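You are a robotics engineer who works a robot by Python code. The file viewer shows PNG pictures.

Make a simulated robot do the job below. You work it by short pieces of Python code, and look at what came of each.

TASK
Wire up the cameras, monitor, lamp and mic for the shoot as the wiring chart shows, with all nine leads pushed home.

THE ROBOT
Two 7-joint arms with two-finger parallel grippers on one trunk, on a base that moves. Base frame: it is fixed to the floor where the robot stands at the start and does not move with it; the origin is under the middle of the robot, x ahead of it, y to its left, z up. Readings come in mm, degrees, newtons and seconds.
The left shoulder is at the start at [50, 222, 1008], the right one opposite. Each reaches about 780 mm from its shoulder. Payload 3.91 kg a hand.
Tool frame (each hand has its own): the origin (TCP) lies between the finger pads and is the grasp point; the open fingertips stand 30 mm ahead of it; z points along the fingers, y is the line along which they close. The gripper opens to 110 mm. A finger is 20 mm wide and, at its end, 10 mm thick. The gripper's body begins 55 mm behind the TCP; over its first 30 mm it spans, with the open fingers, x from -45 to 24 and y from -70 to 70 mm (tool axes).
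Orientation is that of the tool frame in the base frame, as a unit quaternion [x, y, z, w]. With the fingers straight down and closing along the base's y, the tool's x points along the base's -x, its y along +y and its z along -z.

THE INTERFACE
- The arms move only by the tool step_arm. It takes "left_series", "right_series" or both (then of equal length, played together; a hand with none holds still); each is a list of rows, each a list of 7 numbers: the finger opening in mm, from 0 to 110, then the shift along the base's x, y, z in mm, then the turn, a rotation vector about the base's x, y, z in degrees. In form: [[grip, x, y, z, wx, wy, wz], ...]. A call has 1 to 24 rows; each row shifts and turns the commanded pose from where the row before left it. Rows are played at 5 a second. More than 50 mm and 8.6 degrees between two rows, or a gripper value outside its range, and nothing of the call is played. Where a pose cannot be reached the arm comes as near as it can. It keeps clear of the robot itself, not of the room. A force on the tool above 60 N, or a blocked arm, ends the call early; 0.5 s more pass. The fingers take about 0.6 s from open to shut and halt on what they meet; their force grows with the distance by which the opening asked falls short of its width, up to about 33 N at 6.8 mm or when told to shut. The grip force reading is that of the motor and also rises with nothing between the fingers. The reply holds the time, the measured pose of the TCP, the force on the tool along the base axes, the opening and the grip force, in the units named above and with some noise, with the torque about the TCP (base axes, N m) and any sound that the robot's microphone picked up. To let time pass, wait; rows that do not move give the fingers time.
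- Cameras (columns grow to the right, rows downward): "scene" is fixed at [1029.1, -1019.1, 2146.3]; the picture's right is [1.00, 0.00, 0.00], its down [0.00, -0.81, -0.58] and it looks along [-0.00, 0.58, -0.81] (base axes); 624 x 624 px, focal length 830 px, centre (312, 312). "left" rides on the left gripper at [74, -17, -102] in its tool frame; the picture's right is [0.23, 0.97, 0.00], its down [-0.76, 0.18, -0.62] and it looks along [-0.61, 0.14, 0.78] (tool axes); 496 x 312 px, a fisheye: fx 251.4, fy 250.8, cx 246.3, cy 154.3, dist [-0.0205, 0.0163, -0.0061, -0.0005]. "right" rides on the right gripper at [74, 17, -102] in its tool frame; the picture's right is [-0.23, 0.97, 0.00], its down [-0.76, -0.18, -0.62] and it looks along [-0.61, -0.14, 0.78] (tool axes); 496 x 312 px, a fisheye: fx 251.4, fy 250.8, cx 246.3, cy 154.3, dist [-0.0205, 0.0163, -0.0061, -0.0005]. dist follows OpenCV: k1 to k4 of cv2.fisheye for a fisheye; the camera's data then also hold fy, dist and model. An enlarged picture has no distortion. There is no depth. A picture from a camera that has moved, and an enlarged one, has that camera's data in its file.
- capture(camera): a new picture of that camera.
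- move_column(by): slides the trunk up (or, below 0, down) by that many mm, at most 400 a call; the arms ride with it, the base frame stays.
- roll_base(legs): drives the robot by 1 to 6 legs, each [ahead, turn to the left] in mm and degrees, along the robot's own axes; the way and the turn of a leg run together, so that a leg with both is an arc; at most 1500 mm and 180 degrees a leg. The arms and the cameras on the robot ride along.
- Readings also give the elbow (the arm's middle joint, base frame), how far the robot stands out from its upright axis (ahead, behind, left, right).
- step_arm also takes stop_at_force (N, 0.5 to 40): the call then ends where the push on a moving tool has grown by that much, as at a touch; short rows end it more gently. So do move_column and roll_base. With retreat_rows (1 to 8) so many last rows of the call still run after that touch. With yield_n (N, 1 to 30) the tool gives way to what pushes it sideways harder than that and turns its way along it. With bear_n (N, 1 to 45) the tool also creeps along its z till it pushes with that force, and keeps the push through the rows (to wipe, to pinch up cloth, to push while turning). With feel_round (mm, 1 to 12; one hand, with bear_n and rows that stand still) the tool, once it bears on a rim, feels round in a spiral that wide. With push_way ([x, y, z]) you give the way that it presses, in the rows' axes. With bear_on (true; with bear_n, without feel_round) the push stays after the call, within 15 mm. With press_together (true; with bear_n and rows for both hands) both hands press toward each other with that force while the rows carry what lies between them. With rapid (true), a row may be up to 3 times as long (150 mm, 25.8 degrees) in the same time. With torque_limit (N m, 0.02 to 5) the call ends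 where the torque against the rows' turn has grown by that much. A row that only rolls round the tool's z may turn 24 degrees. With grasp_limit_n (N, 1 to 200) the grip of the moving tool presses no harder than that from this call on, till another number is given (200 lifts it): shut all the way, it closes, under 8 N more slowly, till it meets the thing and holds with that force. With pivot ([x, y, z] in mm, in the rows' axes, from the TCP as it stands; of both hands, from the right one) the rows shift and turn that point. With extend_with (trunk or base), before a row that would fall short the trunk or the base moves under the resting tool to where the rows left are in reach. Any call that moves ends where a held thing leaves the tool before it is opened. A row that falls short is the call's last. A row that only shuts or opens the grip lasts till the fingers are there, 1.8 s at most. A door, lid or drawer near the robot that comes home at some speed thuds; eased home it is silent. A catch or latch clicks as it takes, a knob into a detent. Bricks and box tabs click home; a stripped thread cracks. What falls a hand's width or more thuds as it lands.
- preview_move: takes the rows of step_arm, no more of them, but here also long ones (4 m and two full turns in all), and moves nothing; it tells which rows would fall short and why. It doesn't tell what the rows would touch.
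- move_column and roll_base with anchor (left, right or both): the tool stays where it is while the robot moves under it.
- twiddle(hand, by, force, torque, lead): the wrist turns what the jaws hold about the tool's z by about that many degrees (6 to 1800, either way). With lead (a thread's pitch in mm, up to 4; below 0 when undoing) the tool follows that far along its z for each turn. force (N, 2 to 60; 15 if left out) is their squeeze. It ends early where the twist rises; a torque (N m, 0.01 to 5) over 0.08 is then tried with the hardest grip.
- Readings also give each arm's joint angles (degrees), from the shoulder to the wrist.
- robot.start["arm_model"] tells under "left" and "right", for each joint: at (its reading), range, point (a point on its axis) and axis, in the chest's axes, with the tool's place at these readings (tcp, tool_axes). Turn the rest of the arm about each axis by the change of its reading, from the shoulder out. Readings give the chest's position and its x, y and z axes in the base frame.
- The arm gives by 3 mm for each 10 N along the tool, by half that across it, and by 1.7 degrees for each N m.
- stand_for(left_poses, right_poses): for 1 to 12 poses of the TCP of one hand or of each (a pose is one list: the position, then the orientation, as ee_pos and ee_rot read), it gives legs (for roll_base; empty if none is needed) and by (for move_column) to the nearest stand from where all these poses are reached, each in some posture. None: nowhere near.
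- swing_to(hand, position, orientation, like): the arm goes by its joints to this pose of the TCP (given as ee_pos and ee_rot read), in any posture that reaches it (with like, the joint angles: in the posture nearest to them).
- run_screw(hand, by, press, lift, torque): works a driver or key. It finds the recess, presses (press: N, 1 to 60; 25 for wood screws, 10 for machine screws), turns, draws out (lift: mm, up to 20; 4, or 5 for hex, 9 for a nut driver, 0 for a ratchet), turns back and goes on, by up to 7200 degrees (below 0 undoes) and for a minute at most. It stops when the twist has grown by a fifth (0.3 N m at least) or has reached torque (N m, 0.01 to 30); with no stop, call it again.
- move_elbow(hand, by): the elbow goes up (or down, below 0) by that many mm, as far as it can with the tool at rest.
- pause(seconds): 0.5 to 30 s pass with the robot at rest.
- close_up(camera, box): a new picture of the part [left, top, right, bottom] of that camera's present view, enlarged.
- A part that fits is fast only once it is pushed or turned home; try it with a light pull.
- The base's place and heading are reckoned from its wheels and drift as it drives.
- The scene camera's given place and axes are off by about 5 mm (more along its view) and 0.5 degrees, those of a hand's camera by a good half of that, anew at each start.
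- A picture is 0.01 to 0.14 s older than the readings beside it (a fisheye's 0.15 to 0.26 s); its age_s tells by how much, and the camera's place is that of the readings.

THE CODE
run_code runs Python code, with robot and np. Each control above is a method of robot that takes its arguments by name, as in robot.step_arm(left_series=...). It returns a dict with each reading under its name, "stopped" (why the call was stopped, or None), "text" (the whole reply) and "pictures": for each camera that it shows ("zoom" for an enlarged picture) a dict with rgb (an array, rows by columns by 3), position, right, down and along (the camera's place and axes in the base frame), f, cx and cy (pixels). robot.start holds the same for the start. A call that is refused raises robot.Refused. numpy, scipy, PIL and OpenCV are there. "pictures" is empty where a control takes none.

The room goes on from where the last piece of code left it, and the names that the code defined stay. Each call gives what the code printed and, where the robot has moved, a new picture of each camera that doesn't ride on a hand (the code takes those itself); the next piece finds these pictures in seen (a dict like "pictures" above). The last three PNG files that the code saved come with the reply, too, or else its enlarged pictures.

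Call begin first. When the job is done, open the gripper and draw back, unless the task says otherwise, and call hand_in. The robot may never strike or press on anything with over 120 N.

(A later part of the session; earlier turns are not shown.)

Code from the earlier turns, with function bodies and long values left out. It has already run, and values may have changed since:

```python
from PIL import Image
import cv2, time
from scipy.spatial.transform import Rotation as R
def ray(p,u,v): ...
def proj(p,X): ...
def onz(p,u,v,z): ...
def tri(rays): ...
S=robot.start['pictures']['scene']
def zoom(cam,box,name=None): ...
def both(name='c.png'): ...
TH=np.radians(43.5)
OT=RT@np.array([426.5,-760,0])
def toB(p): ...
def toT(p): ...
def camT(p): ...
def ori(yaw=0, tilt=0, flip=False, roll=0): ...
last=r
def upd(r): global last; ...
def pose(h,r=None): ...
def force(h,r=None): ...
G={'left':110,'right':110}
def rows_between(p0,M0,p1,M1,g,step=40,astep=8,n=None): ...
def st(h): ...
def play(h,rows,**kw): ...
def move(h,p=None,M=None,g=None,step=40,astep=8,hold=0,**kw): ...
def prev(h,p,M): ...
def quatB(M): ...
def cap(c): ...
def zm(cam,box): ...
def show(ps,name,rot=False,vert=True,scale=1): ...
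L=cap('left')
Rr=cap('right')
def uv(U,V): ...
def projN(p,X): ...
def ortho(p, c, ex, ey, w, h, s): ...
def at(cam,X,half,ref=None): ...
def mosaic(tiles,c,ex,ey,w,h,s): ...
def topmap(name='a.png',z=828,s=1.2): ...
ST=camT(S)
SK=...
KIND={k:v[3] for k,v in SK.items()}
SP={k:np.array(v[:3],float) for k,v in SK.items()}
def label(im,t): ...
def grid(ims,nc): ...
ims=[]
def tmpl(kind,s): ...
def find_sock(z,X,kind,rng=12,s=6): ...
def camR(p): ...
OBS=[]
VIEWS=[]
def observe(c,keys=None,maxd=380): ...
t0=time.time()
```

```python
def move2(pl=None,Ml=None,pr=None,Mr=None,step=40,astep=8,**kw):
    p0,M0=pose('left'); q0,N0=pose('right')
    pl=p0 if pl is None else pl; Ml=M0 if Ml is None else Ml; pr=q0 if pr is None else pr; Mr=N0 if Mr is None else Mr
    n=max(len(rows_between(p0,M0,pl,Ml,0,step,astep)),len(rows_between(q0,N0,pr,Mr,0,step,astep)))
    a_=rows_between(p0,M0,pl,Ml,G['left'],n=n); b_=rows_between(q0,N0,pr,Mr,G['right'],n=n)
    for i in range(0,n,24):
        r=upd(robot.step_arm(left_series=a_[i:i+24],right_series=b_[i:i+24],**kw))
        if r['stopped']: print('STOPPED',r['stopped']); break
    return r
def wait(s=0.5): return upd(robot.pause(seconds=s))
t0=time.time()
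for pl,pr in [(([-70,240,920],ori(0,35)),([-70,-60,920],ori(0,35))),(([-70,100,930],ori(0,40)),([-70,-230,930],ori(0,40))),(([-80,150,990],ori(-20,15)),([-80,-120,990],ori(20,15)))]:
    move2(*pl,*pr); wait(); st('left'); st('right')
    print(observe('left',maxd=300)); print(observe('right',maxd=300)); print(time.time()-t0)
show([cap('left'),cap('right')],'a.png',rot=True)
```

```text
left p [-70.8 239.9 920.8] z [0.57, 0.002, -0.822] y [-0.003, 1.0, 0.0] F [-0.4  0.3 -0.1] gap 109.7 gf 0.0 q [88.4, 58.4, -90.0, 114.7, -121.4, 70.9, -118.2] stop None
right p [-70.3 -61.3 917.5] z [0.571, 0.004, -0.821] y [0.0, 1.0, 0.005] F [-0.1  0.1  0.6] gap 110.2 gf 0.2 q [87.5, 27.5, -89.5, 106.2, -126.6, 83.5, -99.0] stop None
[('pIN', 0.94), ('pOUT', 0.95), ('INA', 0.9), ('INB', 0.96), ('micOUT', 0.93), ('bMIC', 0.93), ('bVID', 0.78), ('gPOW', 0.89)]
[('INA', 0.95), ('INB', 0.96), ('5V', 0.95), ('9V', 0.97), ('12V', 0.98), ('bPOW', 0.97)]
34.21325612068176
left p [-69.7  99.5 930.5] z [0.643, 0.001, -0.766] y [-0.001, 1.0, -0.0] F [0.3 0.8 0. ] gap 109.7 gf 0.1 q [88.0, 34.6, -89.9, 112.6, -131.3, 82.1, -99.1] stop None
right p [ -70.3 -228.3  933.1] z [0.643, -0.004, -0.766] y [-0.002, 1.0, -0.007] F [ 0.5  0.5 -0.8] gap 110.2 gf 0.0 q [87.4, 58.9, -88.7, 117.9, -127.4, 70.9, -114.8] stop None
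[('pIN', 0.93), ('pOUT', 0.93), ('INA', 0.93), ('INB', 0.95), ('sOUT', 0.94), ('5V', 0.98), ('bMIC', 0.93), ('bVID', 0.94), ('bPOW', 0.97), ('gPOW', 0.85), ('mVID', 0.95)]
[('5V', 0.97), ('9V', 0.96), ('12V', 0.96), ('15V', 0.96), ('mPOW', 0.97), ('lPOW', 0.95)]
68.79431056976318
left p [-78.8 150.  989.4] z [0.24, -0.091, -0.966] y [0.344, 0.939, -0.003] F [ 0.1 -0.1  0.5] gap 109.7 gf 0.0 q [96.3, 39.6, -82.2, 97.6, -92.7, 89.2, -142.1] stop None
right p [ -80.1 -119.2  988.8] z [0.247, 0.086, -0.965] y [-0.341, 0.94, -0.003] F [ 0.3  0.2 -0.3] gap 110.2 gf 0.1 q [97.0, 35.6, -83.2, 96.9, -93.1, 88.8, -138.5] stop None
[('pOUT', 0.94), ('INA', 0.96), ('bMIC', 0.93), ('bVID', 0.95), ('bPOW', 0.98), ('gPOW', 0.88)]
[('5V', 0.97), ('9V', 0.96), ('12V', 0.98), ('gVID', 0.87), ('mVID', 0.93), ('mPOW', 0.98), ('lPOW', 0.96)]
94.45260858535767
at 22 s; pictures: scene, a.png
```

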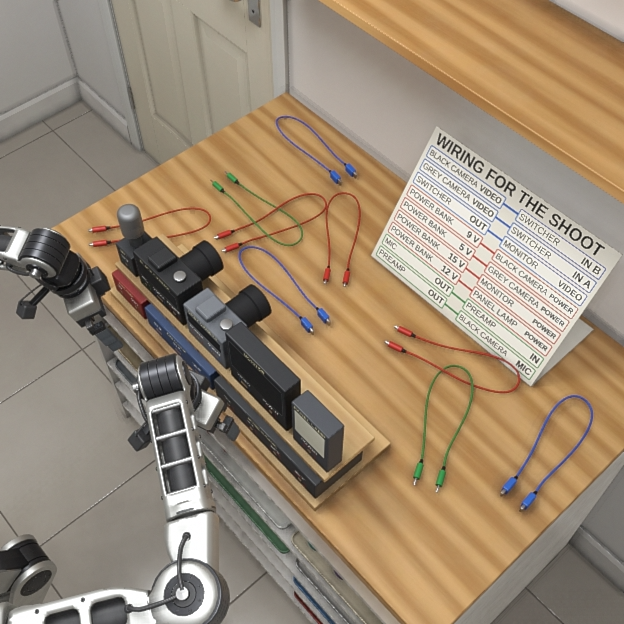

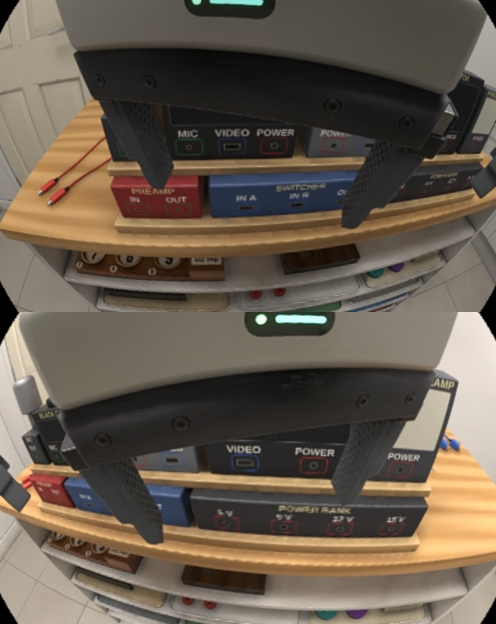

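```python
t0=time.time()
for pl,pr in [(([-90,170,950],ori(25,30)),([-90,-150,950],ori(-25,30))),(([-90,200,950],ori(-10,35,roll=-30)),([-90,-170,950],ori(10,35,roll=30))),(([-90,30,950],ori(-10,25,roll=20)),([-120,-230,950],ori(0,50,roll=-20)))]:
    print(prev('left',*pl)['text'],prev('right',*pr)['text'])
    move2(*pl,*pr); wait(); st('left'); st('right')
    print(observe('left',maxd=290)); print(observe('right',maxd=290)); print(time.time()-t0)
from scipy.optimize import least_squares
keys=list(SP)
def ba():
    nv=len(VIEWS)
    def unpack(x): return x[:54].reshape(18,3),{'left':x[54:60],'right':x[60:66]},x[66:].reshape(nv,6)
    def res(x,raw=False):
        P,C,Vn=unpack(x); out=[]
        Rs=[];os_=[]
        for vi,(c,o,Rc) in enumerate(VIEWS):
            tcp=o+Rc@TCPC[c]; dR=R.from_rotvec(Vn[vi,3:],degrees=True).as_matrix()
            oo=o+Rc@C[c][:3]; oo=tcp+dR@(oo-tcp)+Vn[vi,:3]
            Rs.append(dR@Rc@R.from_rotvec(C[c][3:],degrees=True).as_matrix()); os_.append(oo)
        for vi,k,d in OBS:
            e=Rs[vi].T@(P[keys.index(k)]-os_[vi]); n=np.linalg.norm(e); out.append((e/n-d)*n)
        out=np.array(out)
        if raw: return out
        return np.concatenate([out.ravel()/0.12,C['left'][:3]/3,C['left'][3:]/0.3,C['right'][:3]/3,C['right'][3:]/0.3,(Vn[:,:3]/0.3).ravel(),(Vn[:,3:]/0.12).ravel()])
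    x0=np.concatenate([np.array([SP[k] for k in keys]).ravel(),np.zeros(12+6*nv)])
    s=least_squares(res,x0,loss='soft_l1'); cov=np.linalg.inv(s.jac.T@s.jac)
    return unpack(s.x),res(s.x,True),np.sqrt(np.diag(cov))
CAMT={'left':(np.array([74,-17,-102.]),np.array([[0.23,0.97,0],[-0.76,0.18,-0.62],[-0.61,0.14,0.78]]).T),'right':(np.array([74,17,-102.]),np.array([[-0.23,0.97,0],[-0.76,-0.18,-0.62],[-0.61,-0.14,0.78]]).T)}
TCPC={c:-CAMT[c][1].T@CAMT[c][0] for c in CAMT}
(P,C,Vn),rr,sd=ba()
np.set_printoptions(precision=2)
for k,p in zip(keys,P): print(k,p,sum(o[1]==k for o in OBS))
print(C,sd[54:66]); print(Vn); print(np.sqrt((rr**2).sum(1).mean()),np.abs(rr).max())
show([cap('left'),cap('right')],'a.png',rot=True)
```

```text
every row is in reach every row is in reach
left p [-89.5 169.3 951. ] z [0.461, 0.21, -0.862] y [-0.419, 0.908, -0.003] F [-0.4  0.4 -0.5] gap 109.7 gf 0.1 q [93.6, 39.3, -89.0, 111.4, -116.6, 95.1, -85.0] stop None
right p [ -89.2 -150.9  949.5] z [0.454, -0.209, -0.866] y [0.423, 0.906, 0.003] F [-0.1  0.8 -0.1] gap 110.2 gf 0.1 q [94.7, 36.5, -90.1, 109.7, -115.2, 95.1, -83.2] stop None
[('pOUT', 0.93), ('INA', 0.93), ('INB', 0.93), ('sOUT', 0.93), ('micOUT', 0.92), ('bMIC', 0.91), ('bVID', 0.93), ('gPOW', 0.86)]
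[('5V', 0.97), ('9V', 0.97), ('12V', 0.98), ('gVID', 0.87), ('mPOW', 0.97)]
26.43363356590271
every row is in reach every row is in reach
left p [-92.6 201.9 949. ] z [0.491, -0.497, -0.716] y [0.147, 0.857, -0.494] F [ 0.  -0.6 -0.4] gap 109.7 gf 0.0 q [80.7, 67.3, -79.4, 114.4, -93.4, 49.0, -133.4] stop None
right p [ -90.2 -169.6  950.8] z [0.492, 0.503, -0.71] y [-0.148, 0.852, 0.502] F [ 0.1 -0.1 -0.1] gap 110.2 gf 0.2 q [82.1, 63.6, -80.8, 115.4, -97.8, 49.0, -126.9] stop None
[('pOUT', 0.93), ('INA', 0.95), ('bMIC', 0.93), ('bVID', 0.96), ('bPOW', 0.96)]
[('5V', 0.99), ('9V', 0.98), ('12V', 0.98), ('mVID', 0.89), ('mPOW', 0.98)]
49.041536808013916
every row is in reach every row is in reach
left p [-88.7  27.5 948.2] z [0.472, 0.226, -0.852] y [0.168, 0.926, 0.339] F [ 0.3  1.2 -0.1] gap 109.7 gf 0.1 q [97.6, 12.3, -95.2, 95.5, -112.9, 95.7, -112.6] stop None
right p [-119.7 -230.5  950.4] z [0.768, -0.216, -0.603] y [-0.005, 0.939, -0.343] F [-1.  -0.2  0.5] gap 110.2 gf 0.0 q [87.3, 58.2, -93.7, 133.9, -148.1, 89.6, -111.6] stop None
[('INA', 0.94), ('INB', 0.94), ('sOUT', 0.94), ('bPOW', 0.97), ('gPOW', 0.86), ('gVID', 0.73)]
[('9V', 0.97), ('12V', 0.97), ('15V', 0.96), ('mPOW', 0.97), ('lPOW', 0.96)]
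73.33521294593811
pIN [ 11.54 259.02 854.89] 3
pOUT [ 10.57 211.05 855.16] 6
INA [  9.   135.05 855.52] 8
INB [  7.94  75.07 855.77] 7
sOUT [  7.    14.98 855.86] 5
5V [  4.78 -73.71 856.62] 7
9V [   3.36 -137.48  857.01] 7
12V [   1.89 -201.18  857.29] 7
15V [   1.15 -264.97  857.21] 3
micOUT [ 36.39 257.82 921.94] 3
bMIC [ 35.39 193.82 922.18] 6
bVID [ 34.32 149.77 922.44] 6
bPOW [ 33.22 105.88 922.71] 7
gPOW [ 31.95  36.97 922.95] 7
gVID [ 31.17 -13.04 923.18] 4
mVID [ 29.38 -94.93 923.42] 4
mPOW [  27.51 -164.69  923.84] 6
lPOW [  25.47 -261.19  924.18] 4
{'left': array([ 0.59, -0.03,  0.12,  0.17, -0.06, -0.2 ]), 'right': array([ 2.64,  1.97,  0.46, -0.06, -0.42, -0.35])} [0.69 0.84 0.68 0.16 0.12 0.11 0.66 0.82 0.64 0.16 0.14 0.12]
[[-0.23  0.    0.06 -0.   -0.    0.02]
 [-4.88  2.2   3.97 -0.02  1.79  0.01]
 [ 0.64 -0.4   0.12 -0.04 -0.05  0.02]
 [-0.14 -0.01  0.03  0.03 -0.05 -0.01]
 [-0.27 -0.08  0.09 -0.01  0.01 -0.02]
 [ 1.34 -0.1  -0.33 -0.03 -0.01 -0.09]
 [-0.14  0.18 -0.14  0.16  0.03 -0.07]
 [ 0.61 -0.06 -0.79  0.11  0.   -0.04]
 [-0.67  0.43 -0.15 -0.04  0.15  0.07]
 [ 0.16  0.14  0.19 -0.   -0.19  0.08]
 [ 0.23 -0.19  0.28 -0.14 -0.1  -0.02]
 [ 0.03 -0.3  -0.02 -0.1   0.   -0.06]
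 [ 0.19  0.09 -0.04 -0.01 -0.03 -0.01]
 [-0.16 -0.07 -0.14 -0.1   0.1  -0.01]]
0.0585829263035325 0.15278546375413726
at 29 s; pictures: scene, a.png
```

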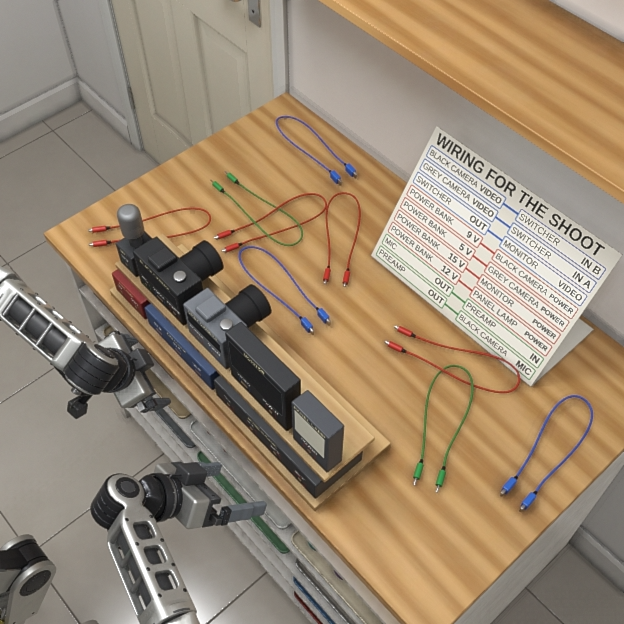

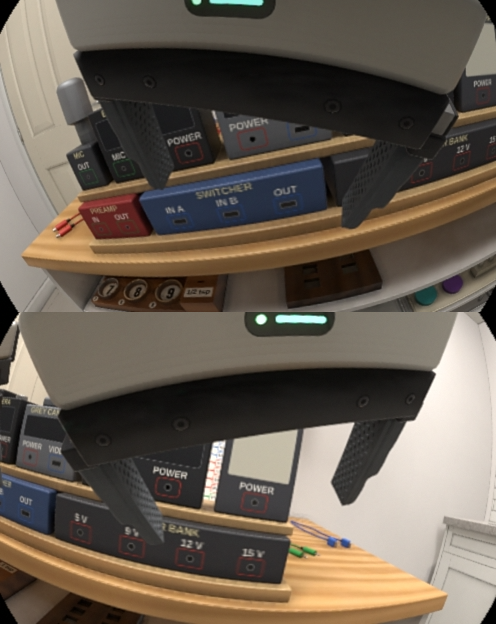

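```python
OBS=[o for o in OBS if o[0]!=1]
(P,C,Vn),rr,sd=ba()
for k,p in zip(keys,P): print(k,p,sum(o[1]==k for o in OBS))
print(C,sd[54:66]); print(Vn); print(np.sqrt((rr**2).sum(1).mean()),np.abs(rr).max())
for sl in (slice(0,9),slice(9,18)):
    print(np.degrees(np.polyfit(P[sl,1],P[sl,0],1)[0]),np.polyfit(P[sl,1],P[sl,0],1),np.degrees(np.polyfit(P[sl,1],P[sl,2],1)[0]),np.polyfit(P[sl,1],P[sl,2],1))
```

```text
pIN [ 11.67 259.1  854.75] 3
pOUT [ 10.65 211.13 855.07] 6
INA [  9.   135.16 855.51] 8
INB [  7.88  75.19 855.8 ] 6
sOUT [  6.45  15.33 856.26] 4
5V [  4.57 -73.47 856.77] 6
9V [   3.42 -137.22  857.02] 6
12V [   2.18 -200.97  857.24] 6
15V [   0.16 -264.53  857.84] 2
micOUT [ 36.64 257.93 921.74] 3
bMIC [ 35.58 193.93 922.04] 6
bVID [ 34.47 149.9  922.33] 6
bPOW [ 33.37 106.01 922.63] 6
gPOW [ 32.07  37.11 922.92] 6
gVID [ 30.89 -12.73 923.3 ] 4
mVID [ 29.3  -94.59 923.56] 3
mPOW [  27.68 -164.39  923.91] 5
lPOW [  25.87 -261.02  924.24] 3
{'left': array([ 0.87,  0.5 ,  0.39,  0.29, -0.09, -0.2 ]), 'right': array([ 2.33,  1.83,  0.67, -0.1 , -0.29, -0.35])} [0.7  0.87 0.68 0.17 0.13 0.11 0.69 0.83 0.64 0.16 0.16 0.12]
[[-0.17  0.04  0.1  -0.01 -0.    0.  ]
 [ 0.   -0.    0.    0.   -0.   -0.  ]
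 [ 0.64 -0.51  0.07 -0.04 -0.02  0.02]
 [-0.09  0.08  0.04  0.03 -0.   -0.06]
 [-0.3  -0.14  0.08 -0.02  0.02 -0.01]
 [ 1.09 -0.02 -0.21 -0.01 -0.01 -0.1 ]
 [-0.17  0.21 -0.09  0.13  0.02 -0.06]
 [ 0.36  0.01 -0.46  0.04  0.02 -0.01]
 [-0.54  0.35 -0.16 -0.01  0.16  0.05]
 [ 0.08  0.25  0.32  0.01 -0.15  0.12]
 [ 0.23 -0.16  0.31 -0.18 -0.1  -0.  ]
 [-0.2  -0.33  0.06 -0.11  0.02 -0.01]
 [ 0.24  0.13 -0.05 -0.   -0.02 -0.01]
 [-0.3  -0.08 -0.06 -0.1   0.08 -0.  ]]
0.04699423573072061 0.09042991542098011
1.2225274722694313 [0.02 6.17] -0.32517786523081454 [ -0.01 856.26]
1.2106752601224755 [ 0.02 31.27] -0.2825267300149344 [ -0.   923.08]
at 29 s; pictures: none, as the robot has not moved
```

```python
def ba2():
    nv=len(VIEWS)
    def unpack(x):
        yaw,aL,aU,zL,zU=x[18:23]; Q=np.array([[aL if i<9 else aU,x[i],zL if i<9 else zU] for i in range(18)])
        return Q,yaw,{'left':x[23:29],'right':x[29:35]},x[35:].reshape(nv,6)
    def res(x,raw=False):
        Q,yaw,C,Vn=unpack(x); P=Q@R.from_rotvec([0,0,yaw],degrees=True).as_matrix().T; out=[];Rs=[];os_=[]
        for vi,(c,o,Rc) in enumerate(VIEWS):
            tcp=o+Rc@TCPC[c]; dR=R.from_rotvec(Vn[vi,3:],degrees=True).as_matrix()
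            oo=o+Rc@C[c][:3]; oo=tcp+dR@(oo-tcp)+Vn[vi,:3]
            Rs.append(dR@Rc@R.from_rotvec(C[c][3:],degrees=True).as_matrix()); os_.append(oo)
        for vi,k,d in OBS:
            e=Rs[vi].T@(P[keys.index(k)]-os_[vi]); n=np.linalg.norm(e); out.append((e/n-d)*n)
        out=np.array(out)
        if raw: return out
        return np.concatenate([out.ravel()/0.06,C['left'][:3]/2,C['left'][3:]/0.25,C['right'][:3]/2,C['right'][3:]/0.25,(Vn[:,:3]/0.35).ravel(),(Vn[:,3:]/0.12).ravel()])
    x0=np.concatenate([P[:,1],[-1.2,6,31,856,923],np.zeros(12+6*nv)])
    s=least_squares(res,x0); return unpack(s.x),res(s.x,True)
(Q,yaw,C,Vn),rr=ba2()
print(Q,yaw,C); print(Vn); print(np.sqrt((rr**2).sum(1).mean()),np.abs(rr).max())
TH=TH+np.radians(yaw); RT=R.from_rotvec([0,0,TH]).as_matrix()
SP={k:q for k,q in zip(keys,Q)}
CAL={c:C[c].copy() for c in C}
def rawT(p):
    q=dict(p); q['position']=toT(p['position'])
    for k in('right','down','along'): q[k]=RT.T@np.array(p[k])
    return q
def xf(p,dR,dt):
    q=dict(p); q['position']=p['position']+dt
    for k in('right','down','along'): q[k]=dR@p[k]
    return q
REF={}
def corr(c,q,ref):
    Rc=camR(ref); return xf(q,Rc@R.from_rotvec(CAL[c][3:],degrees=True).as_matrix()@Rc.T,Rc@CAL[c][:3])
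RT0,OT0=RT.copy(),OT.copy(); SC=[np.eye(3),np.zeros(3)]
def sceneT(p):
    q=dict(p); q['position']=RT0.T@(np.array(p['position'])-OT0)
    for k in('right','down','along'): q[k]=RT0.T@np.array(p[k])
    return xf(q,*SC)
def cap(c):
    p=robot.capture(camera=c)['pictures'][c]
    if c=='scene': return sceneT(p)
    REF[c]=rawT(p); return corr(c,REF[c],REF[c])
def zm(c,box):
    p=robot.close_up(camera=c,box=[int(round(x)) for x in box])['pictures']['zoom']
    return sceneT(p) if c=='scene' else corr(c,rawT(p),REF[c])
move2([-200,200,1050],ori(0,0),[-200,-200,1050],ori(0,0)); wait()
ST=cap('scene'); ims=[]; SO=[]
for k in ['pIN','INA','sOUT','9V','15V','micOUT','bVID','gPOW','mPOW','lPOW']:
    z=at('scene',SP[k],52,ST); Y,sc,im=find_sock(z,SP[k],KIND[k],rng=20,s=5); print(k,Y-SP[k],round(sc,2)); ims.append(cv2.resize(im,(250,230))); SO.append((k,Y,sc))
show([grid(ims,5)],'a.png')
```

```text
[[   6.29  259.37  856.1 ]
 [   6.29  211.45  856.1 ]
 [   6.29  135.54  856.1 ]
 [   6.29   75.6   856.1 ]
 [   6.29   15.67  856.1 ]
 [   6.29  -73.23  856.1 ]
 [   6.29 -137.09  856.1 ]
 [   6.29 -201.01  856.1 ]
 [   6.29 -264.92  856.1 ]
 [  31.23  258.39  923.02]
 [  31.23  194.45  923.02]
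 [  31.23  150.47  923.02]
 [  31.23  106.56  923.02]
 [  31.23   37.65  923.02]
 [  31.23  -12.27  923.02]
 [  31.23  -94.2   923.02]
 [  31.23 -164.07  923.02]
 [  31.23 -260.92  923.02]] -1.1288119364133395 {'left': array([ 0.39,  0.39,  0.1 ,  0.13, -0.02,  0.03]), 'right': array([ 2.07,  1.39,  0.79, -0.05, -0.3 , -0.17])}
[[-0.25 -0.13  0.29  0.01 -0.01  0.03]
 [-0.   -0.    0.   -0.   -0.    0.  ]
 [ 0.69 -0.44  0.59 -0.01 -0.05  0.03]
 [-0.2   0.33  0.35  0.1  -0.01 -0.07]
 [-0.36 -0.02 -0.12  0.01 -0.04 -0.02]
 [ 0.94 -0.11 -0.58 -0.01 -0.02 -0.12]
 [-0.41  0.32 -0.25  0.12  0.03 -0.05]
 [ 0.61  0.05 -0.41  0.06 -0.01  0.02]
 [-0.77  0.52 -0.03 -0.03  0.03  0.04]
 [ 0.16  0.37  0.26  0.01 -0.08  0.09]
 [ 0.44 -0.53  0.47 -0.14 -0.06 -0.03]
 [-0.43 -0.66  0.12 -0.13 -0.   -0.08]
 [ 0.28  0.4  -0.39  0.03  0.07  0.  ]
 [-0.72 -0.09 -0.29 -0.1   0.18 -0.02]]
0.04201591394465466 0.06764145072812787
pIN [ 0.    2.43 14.27] 0.53
INA [ 0.    5.81 10.95] 0.66
sOUT [0.   8.49 7.53] 0.69
9V [ 0.   11.17  3.15] 0.85
15V [ 0.   12.84 -0.57] 0.86
micOUT [ 0.    2.72 12.35] 0.65
bVID [0.   5.92 9.8 ] 0.63
gPOW [0.   7.97 6.81] 0.94
mPOW [ 0.   11.32  1.54] 0.87
lPOW [ 0.   12.43 -0.99] 0.92
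at 31 s; pictures: scene, a.png
```

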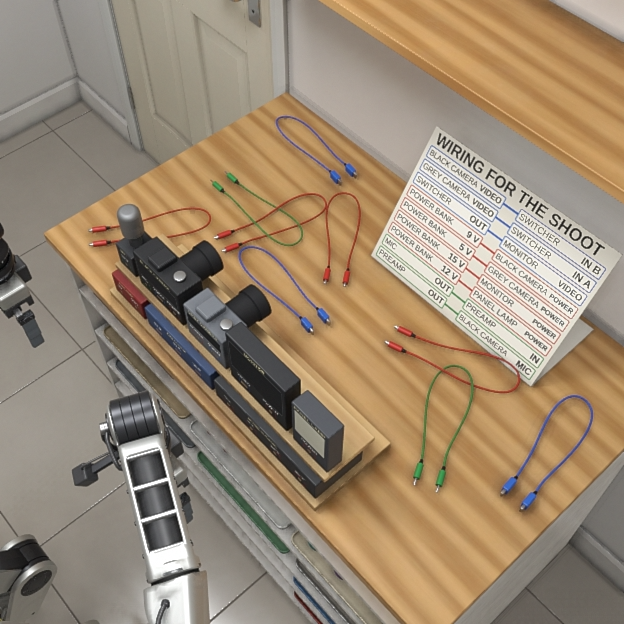

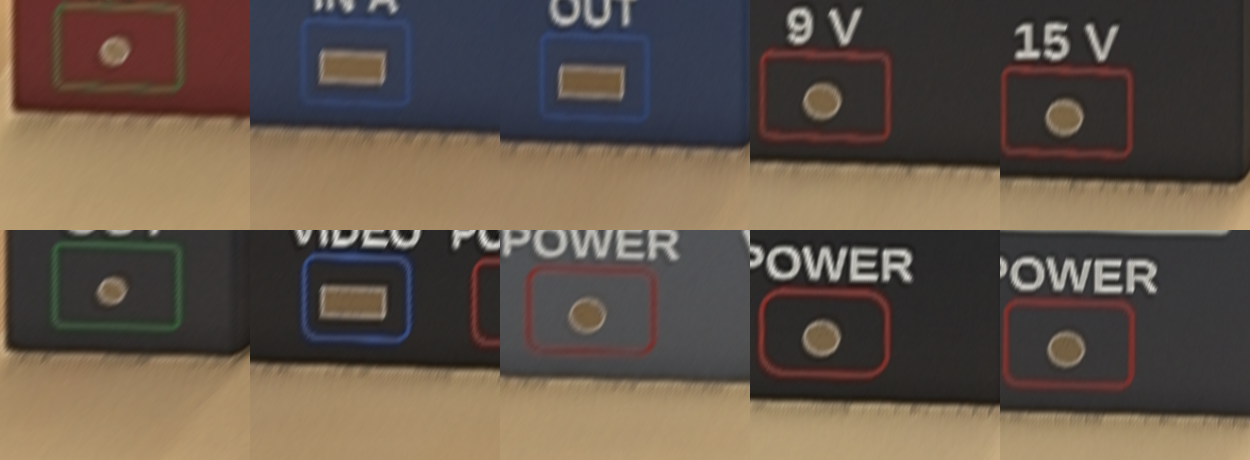

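```python
o=ST['position'].copy()
SRAY=[(SP[k],(Y-o)/np.linalg.norm(Y-o)) for k,Y,sc in SO]
def fit_scene():
    def res(x):
        dR=R.from_rotvec(x[3:],degrees=True).as_matrix()
        return np.concatenate([np.cross(X-o-x[:3],dR@d)/0.3 for X,d in SRAY]+[x[:3]/np.array([15,15,8]),x[3:]/np.array([.5,.5,1.])])
    s=least_squares(res,np.zeros(6)); print(s.x,np.abs(s.fun[:-6]).max()*0.3)
    SC[0]=R.from_rotvec(s.x[3:],degrees=True).as_matrix(); SC[1]=s.x[:3]
fit_scene()
print(prev('right',[-230,-120,1000],ori(0,-45))['text'])
move('right',[-230,-120,1000],ori(0,-45)); wait(); st('right')
Rr=cap('right')
im=ortho(Rr,[-450,0,100],[0,-1,0],[-1,0,0],1000,900,0.8)
show([Rr],'a.png',rot=True,scale=2); print(toT(last['robot x, y, heading'][:2]+[0]),last['stands out'])
```

```text
[  3.71 -10.99   4.32  -0.22   0.04   0.41] 0.27032372480152844
every row is in reach
right p [-230.64 -120.15  999.5 ] z [-0.711, -0.002, -0.703] y [-0.002, 1.0, -0.001] F [ 0.22 -0.2   0.6 ] gap 110.2 gf 0.0 q [102.8, 29.9, -98.8, 89.1, -38.5, 109.7, -114.1] stop None
[-575.35   -9.41    0.  ] [537.0, 293.0, 503.0, 419.0]
at 33 s; pictures: scene, a.png
```

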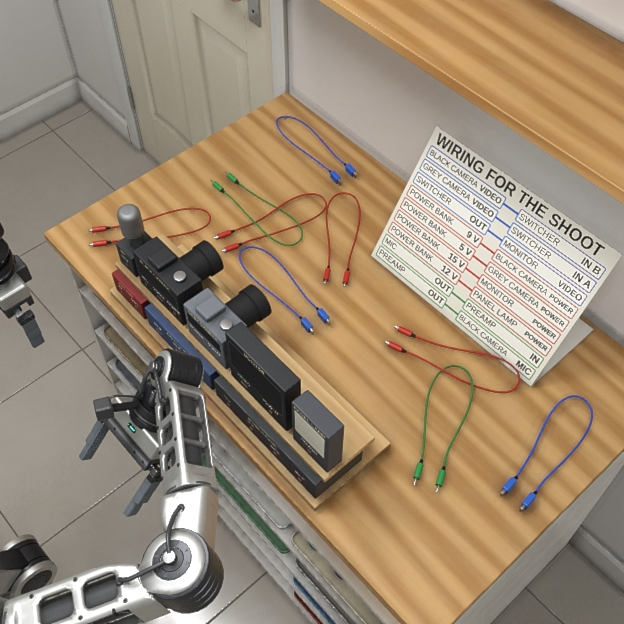

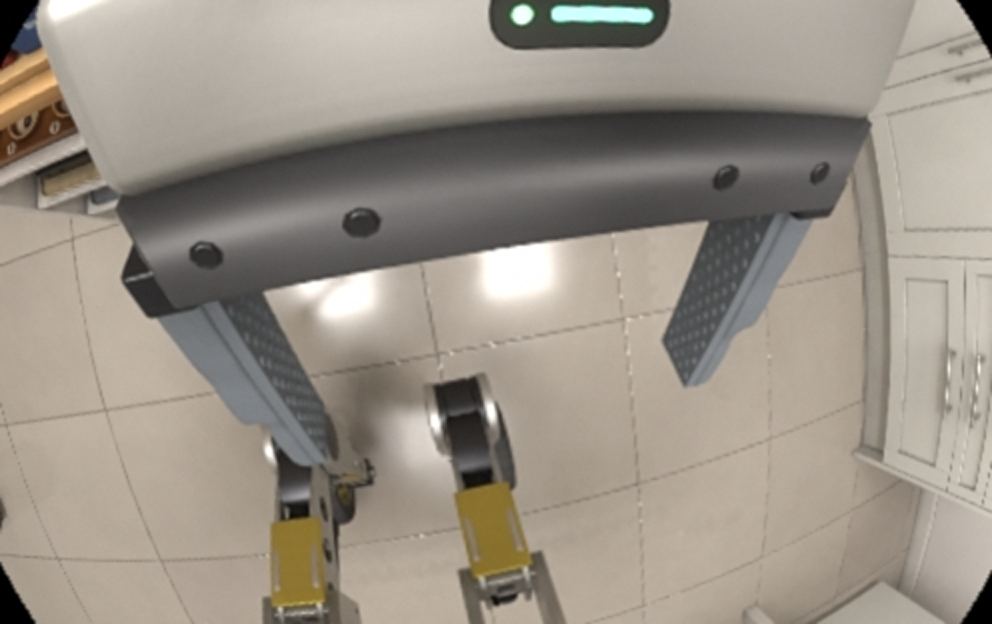

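```python
R1=Rr
print(prev('right',[-250,-220,950],ori(50,-65))['text'])
move('right',[-260,-200,950],ori(-30,-60)); wait(); st('right')
R2=cap('right')
show([R2],'a.png',rot=True,scale=2)
print(ray(R1,*uv(458,378)))
```

```text
every row is in reach
right p [-258.46 -198.72  951.  ] z [-0.749, 0.432, -0.502] y [0.5, 0.866, -0.001] F [-0.63 -0.24 -0.3 ] gap 110.2 gf 0.0 q [95.0, 56.1, -103.7, 99.0, -31.6, 98.7, -106.7] stop None
(array([-207.9 ,  -99.48, 1121.85]), array([-0.24, -0.05, -0.97]))
at 35 s; pictures: scene, a.png
```

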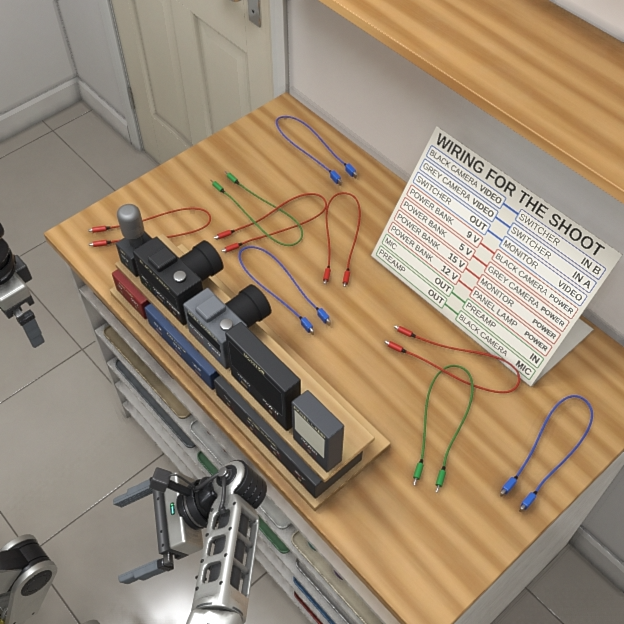

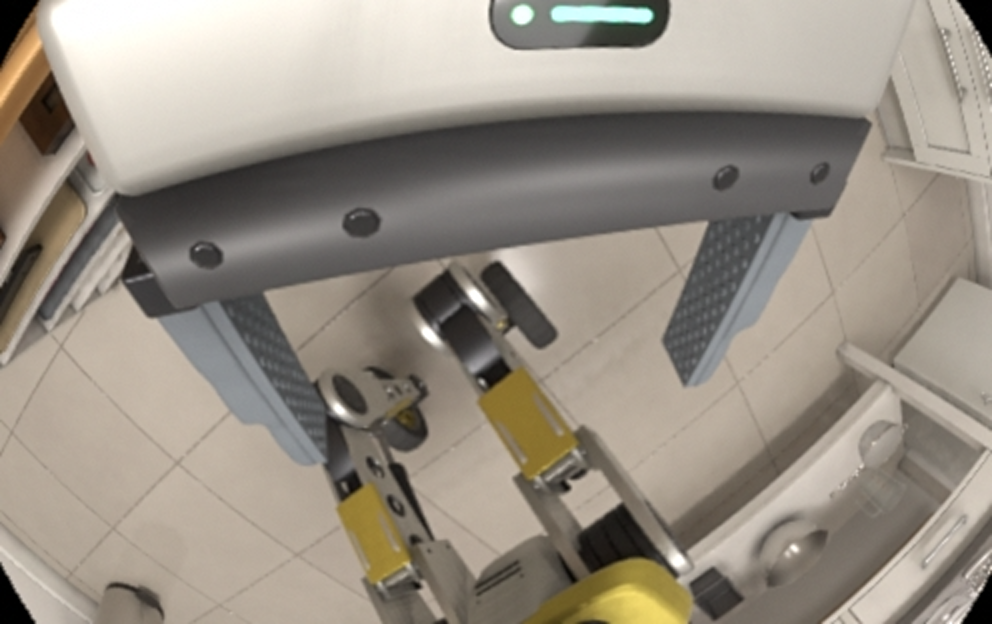

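```python
print('knee',tri([ray(R1,*uv(458,378)),ray(R2,*uv(432,285))]))
print('yellow',tri([ray(R1,*uv(482,488)),ray(R2,*uv(503,385))]))
for p,pts in ((R2,[(672,530),(850,375),(885,160),(130,600),(5,365)]),(R1,[(860,455),(865,200),(750,612),(115,212)])):
    for U,V in pts: print((U,V),onz(p,*uv(U,V),0))
print('corner',tri([ray(R1,*uv(857,455)),ray(R2,*uv(884,157))]))
print('c2',tri([ray(R1,*uv(750,610)),ray(R2,*uv(840,347))]))
print('c3',tri([ray(R1,*uv(882,584)),ray(R2,*uv(958,279))]))
im=ortho(R2,[-600,-300,0],[0,-1,0],[-1,0,0],3000,2400,0.3)
show([im],'a.png')
```

```text
knee (array([-368.86, -131.55,  479.72]), array([4.18, 4.18]))
yellow (array([-484.62, -130.76,  576.26]), array([3.23, 3.23]))
(672, 530) [-1735.7   -133.45     0.  ]
(850, 375) [-1742.23 -1018.29     0.  ]
(885, 160) [-1083.77 -1464.76     0.  ]
(130, 600) [-665.8  1574.28    0.  ]
(5, 365) [ 144.09 1031.23    0.  ]
(860, 455) [-1087.83 -1489.76     0.  ]
(865, 200) [ -191.72 -1543.08     0.  ]
(750, 612) [-1574.42 -1001.02     0.  ]
(115, 212) [ 64.4  633.22   0.  ]
corner (array([-1119.88, -1533.01,   -54.66]), array([3.45, 3.45]))
c2 (array([-1529.95,  -977.93,    28.99]), array([1.38, 1.38]))
c3 (array([-1867.75, -1802.59,    26.72]), array([1.02, 1.02]))
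at 35 s; pictures: a.png
```

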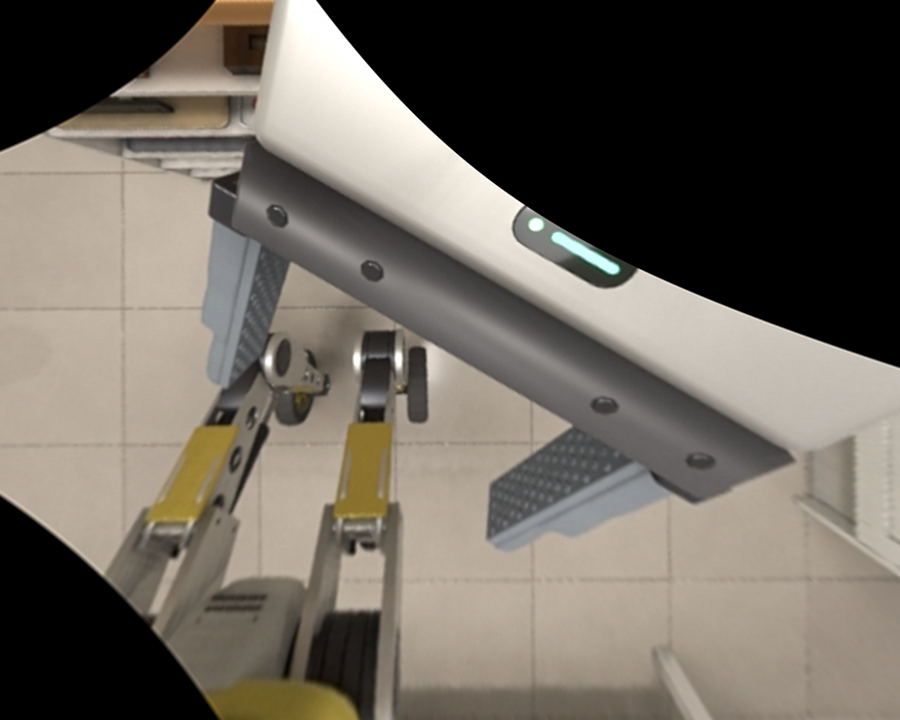

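```python
move('right',[-200,-200,1050],ori(0,0)); wait()
def toolcam(c,p):
    # picture with camera given in the tool frame (free of reading noise)
    ref=REF[c]; t,M=CAMX[c]; Rw=camR(ref)@M.T; pw=ref['position']-Rw@t
    q=dict(p); q['position']=Rw.T@(p['position']-pw)
    for k in('right','down','along'): q[k]=Rw.T@p[k]
    return q
CAMX={}
for c in('left','right'):
    cap(c); p,M=pose(c); print(c,M.T@(REF[c]['position']-p)); print(np.round(M.T@camR(REF[c]),4).tolist())
    CAMX[c]=(M.T@(REF[c]['position']-p),M.T@camR(REF[c]))
ims=[]
for c in('left','right'):
    ref=cap(c); p,M=pose(c)
    for sy in(1,-1):
        X=np.array([0,sy*55,5.]); z=toolcam(c,at(c,p+M@X,60,ref))
        im=ortho(z,X,[1,0,0],[0,0,1],50,70,6).copy(); im=np.clip(im*1.8,0,255).astype(np.uint8)
        for x in range(-20,21,10):
            for zz in range(-20,40,10): cv2.drawMarker(im,(int(150+x*6),int(210+(zz-5)*6)),(255,255,0) if (x,zz)!=(0,0) else (255,0,0),cv2.MARKER_CROSS,7,1)
        ims.append(label(im,c+str(sy)))
show([grid(ims,4)],'a.png')
```

```text
left [  74.1   -16.9  -103.16]
[[0.2268, -0.7604, -0.6085], [0.974, 0.1787, 0.1398], [0.0025, -0.6244, 0.7811]]
right [  73.21   16.16 -102.35]
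[[-0.229, -0.761, -0.6069], [0.9735, -0.1803, -0.1411], [-0.0021, -0.6231, 0.7822]]
at 38 s; pictures: scene, a.png
```

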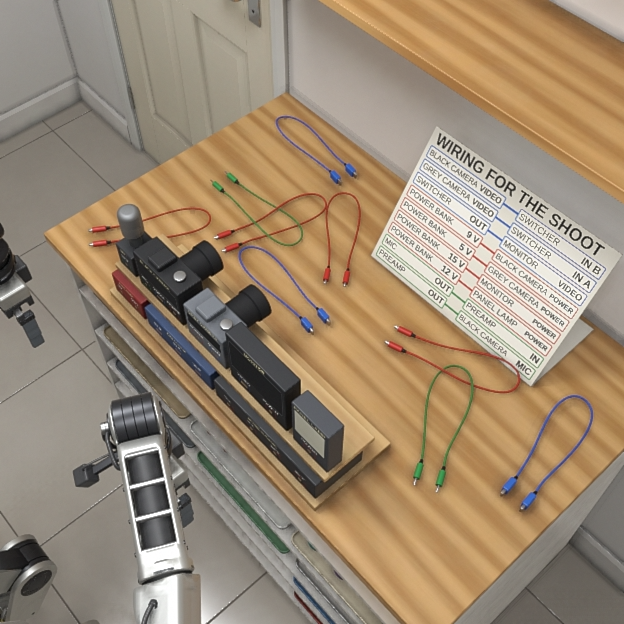

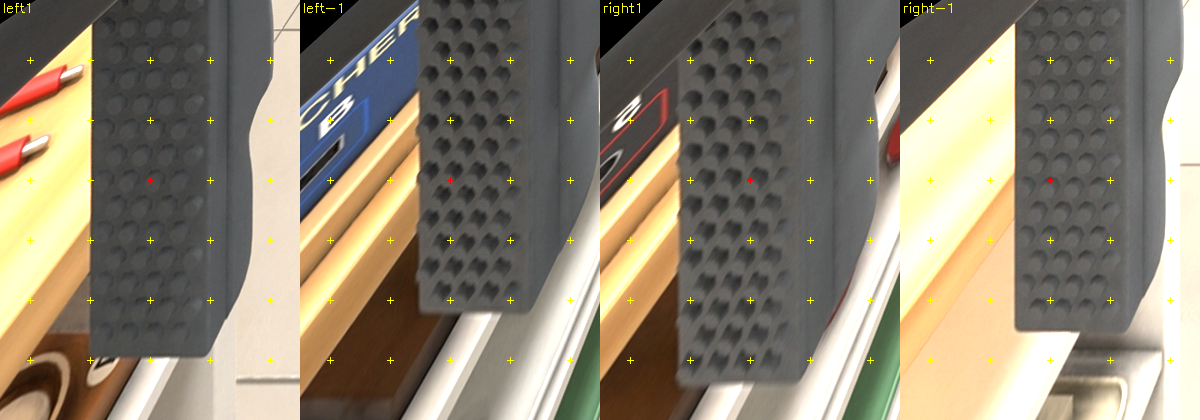

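```python
for c in CAMX: CAMX[c]=(CAMT[c][0],CAMX[c][1])
ST=cap('scene')
zs=[zm('scene',b) for b in ([485,455,555,525],[285,285,355,355],[310,140,380,210],[395,445,465,515],[375,305,445,375],[305,240,375,310])]
show([grid([cv2.resize(z['rgb'],(480,480),interpolation=cv2.INTER_AREA) for z in zs],3)],'a.png')
```

```text
at 38 s; pictures: a.png
```

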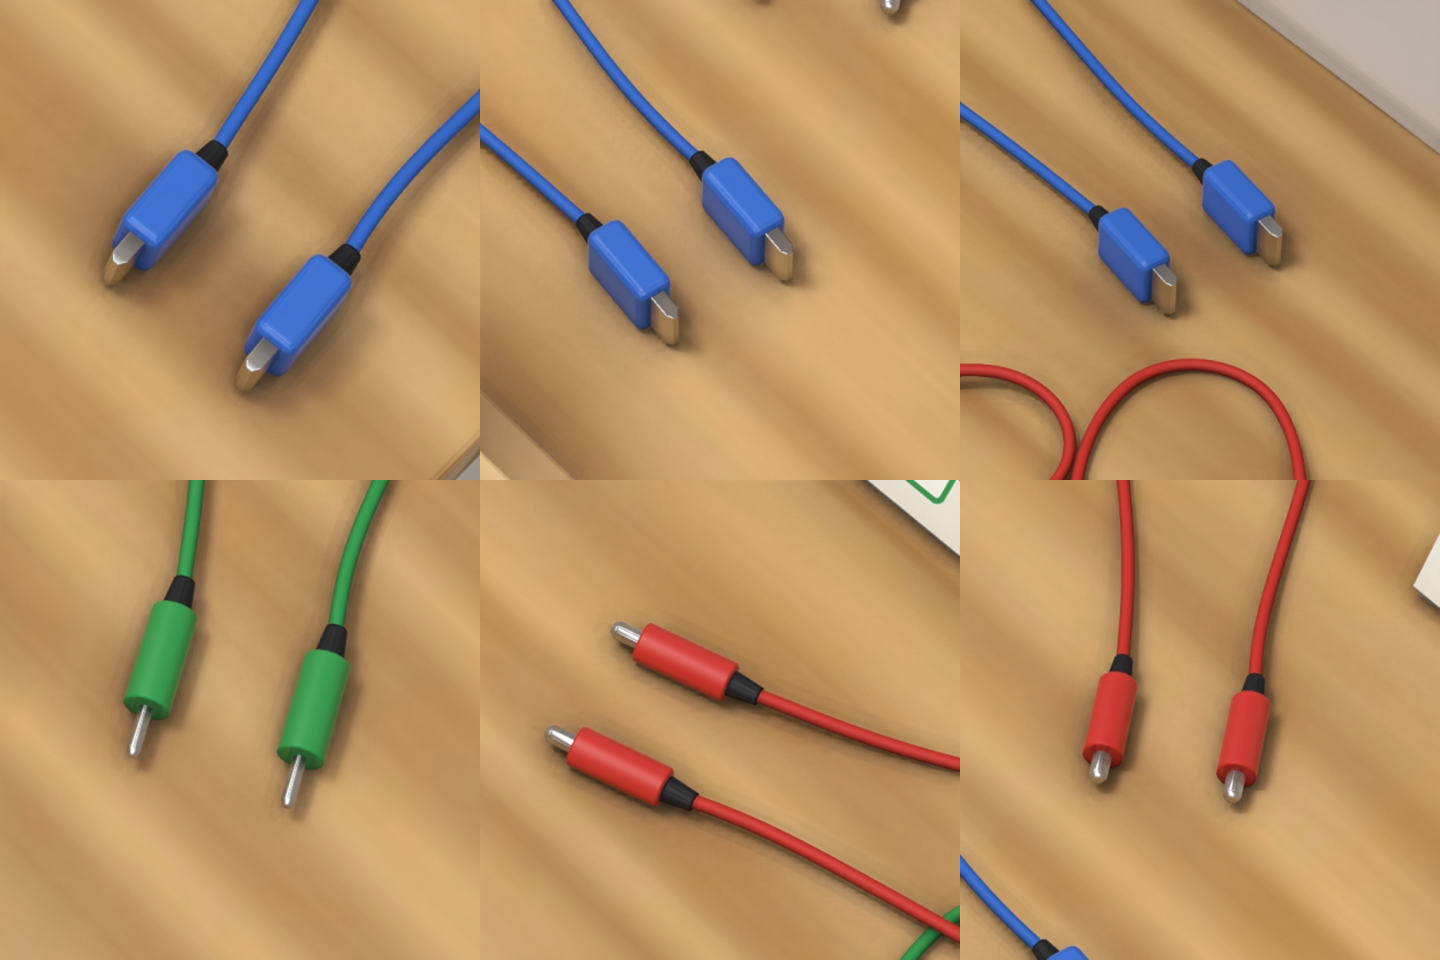

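```python
zs=[zm('scene',b) for b in ([430,350,490,410],[255,185,315,245],[300,180,360,240])]
show([grid(([z['rgb'] for z in zs]),3)],'b.png')
T0=topmap(z=826)
```

```text
at 38 s; pictures: b.png, a.png
```

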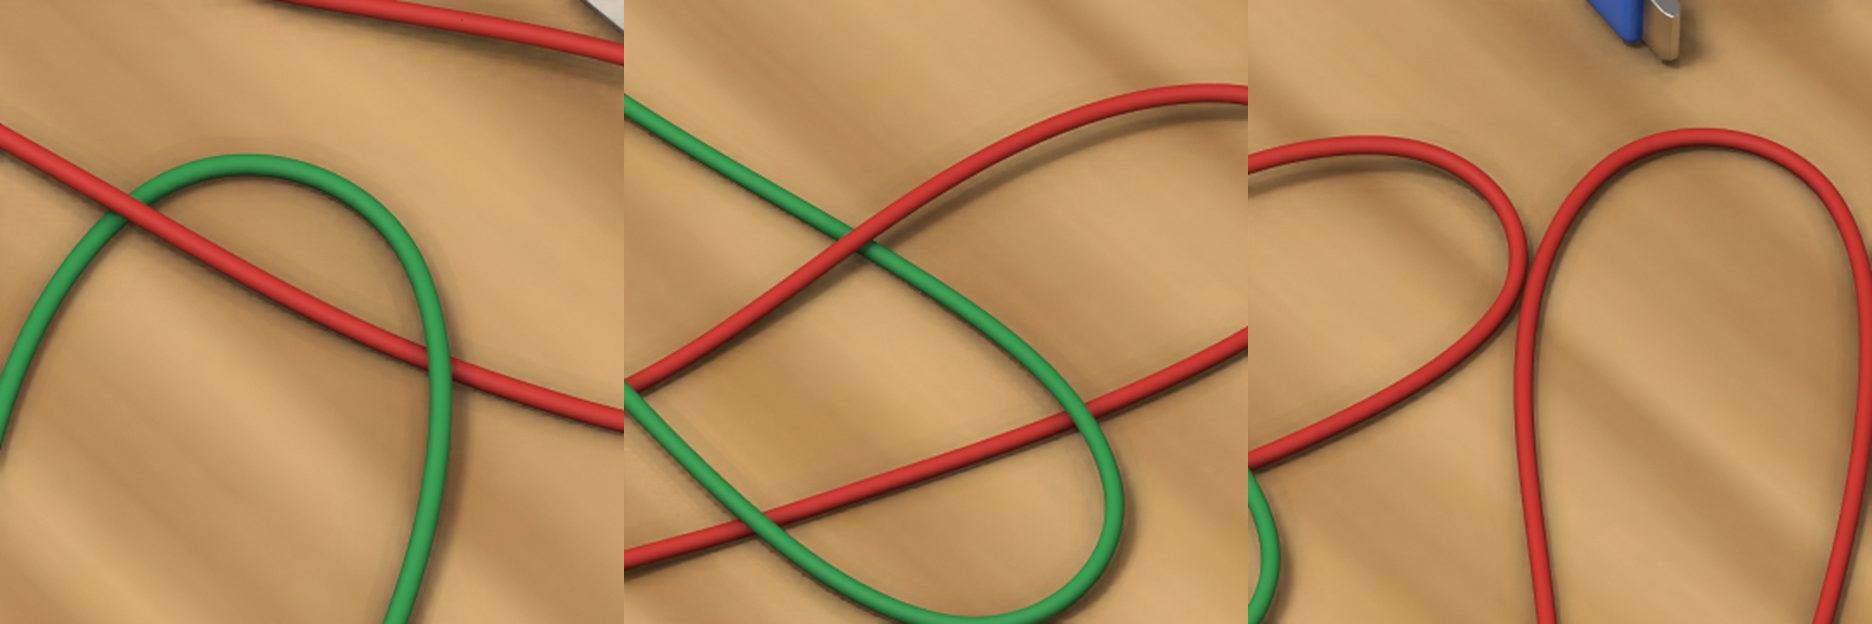

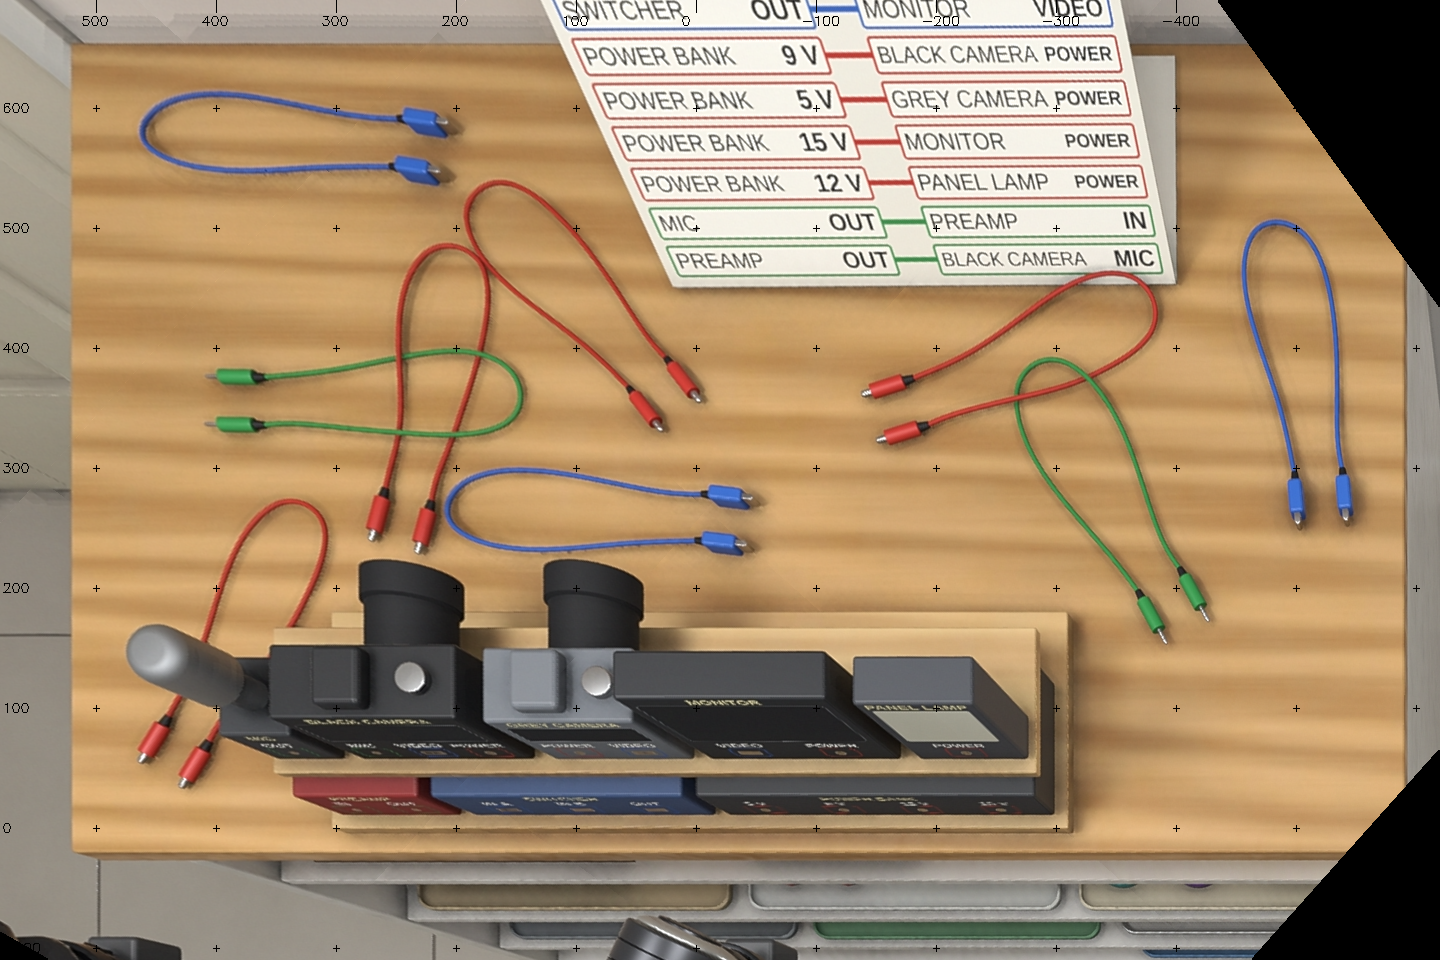

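```python
def ruler(im,c,w,h,s,stepv=20,stepu=50):
    im=im.copy()
    for l in range(-600,700,stepu):
        u=int((c[1]-l)*s+w*s/2)
        if 0<u<im.shape[1]:
            cv2.putText(im,str(l),(u-12,12),0,0.4,(255,255,0),1)
            for z in range(800,1200,stepv):
                v=int((c[2]-z)*s+h*s/2); cv2.drawMarker(im,(u,v),(255,255,0),cv2.MARKER_CROSS,5,1)
    for z in range(800,1200,stepv):
        v=int((c[2]-z)*s+h*s/2); cv2.putText(im,str(z),(2,v+4),0,0.4,(255,255,0),1)
    return im
c=[31.2,0,960]
show([ruler(mosaic(T0,c,[0,-1,0],[0,0,-1],700,300,2),c,700,300,2)],'a.png')
def ona(p,u,v,a):
    o,d=ray(p,u,v); return o+d*(a-o[0])/d[0]
print('chart top',ona(ST,436,127,560),ona(ST,621,258,560))
print('shelf back',ona(ST,500,0,655),ona(ST,624,62,655))
for z in (1250,1300,1350,1400): print('shelf front',z,onz(ST,330,0,z),onz(ST,624,190,z))
```

```text
chart top [ 560.    -10.62 1127.28] [ 560.   -413.43 1124.76]
shelf back [ 655.    -25.04 1349.64] [ 655.   -260.95 1365.18]
shelf front 1250 [ 551.11  264.89 1250.  ] [ 558.14 -373.91 1250.  ]
shelf front 1300 [ 500.3   210.99 1300.  ] [ 506.93 -392.34 1300.  ]
shelf front 1350 [ 449.48  157.09 1350.  ] [ 455.73 -410.78 1350.  ]
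shelf front 1400 [ 398.67  103.19 1400.  ] [ 404.52 -429.22 1400.  ]
at 38 s; pictures: a.png
```

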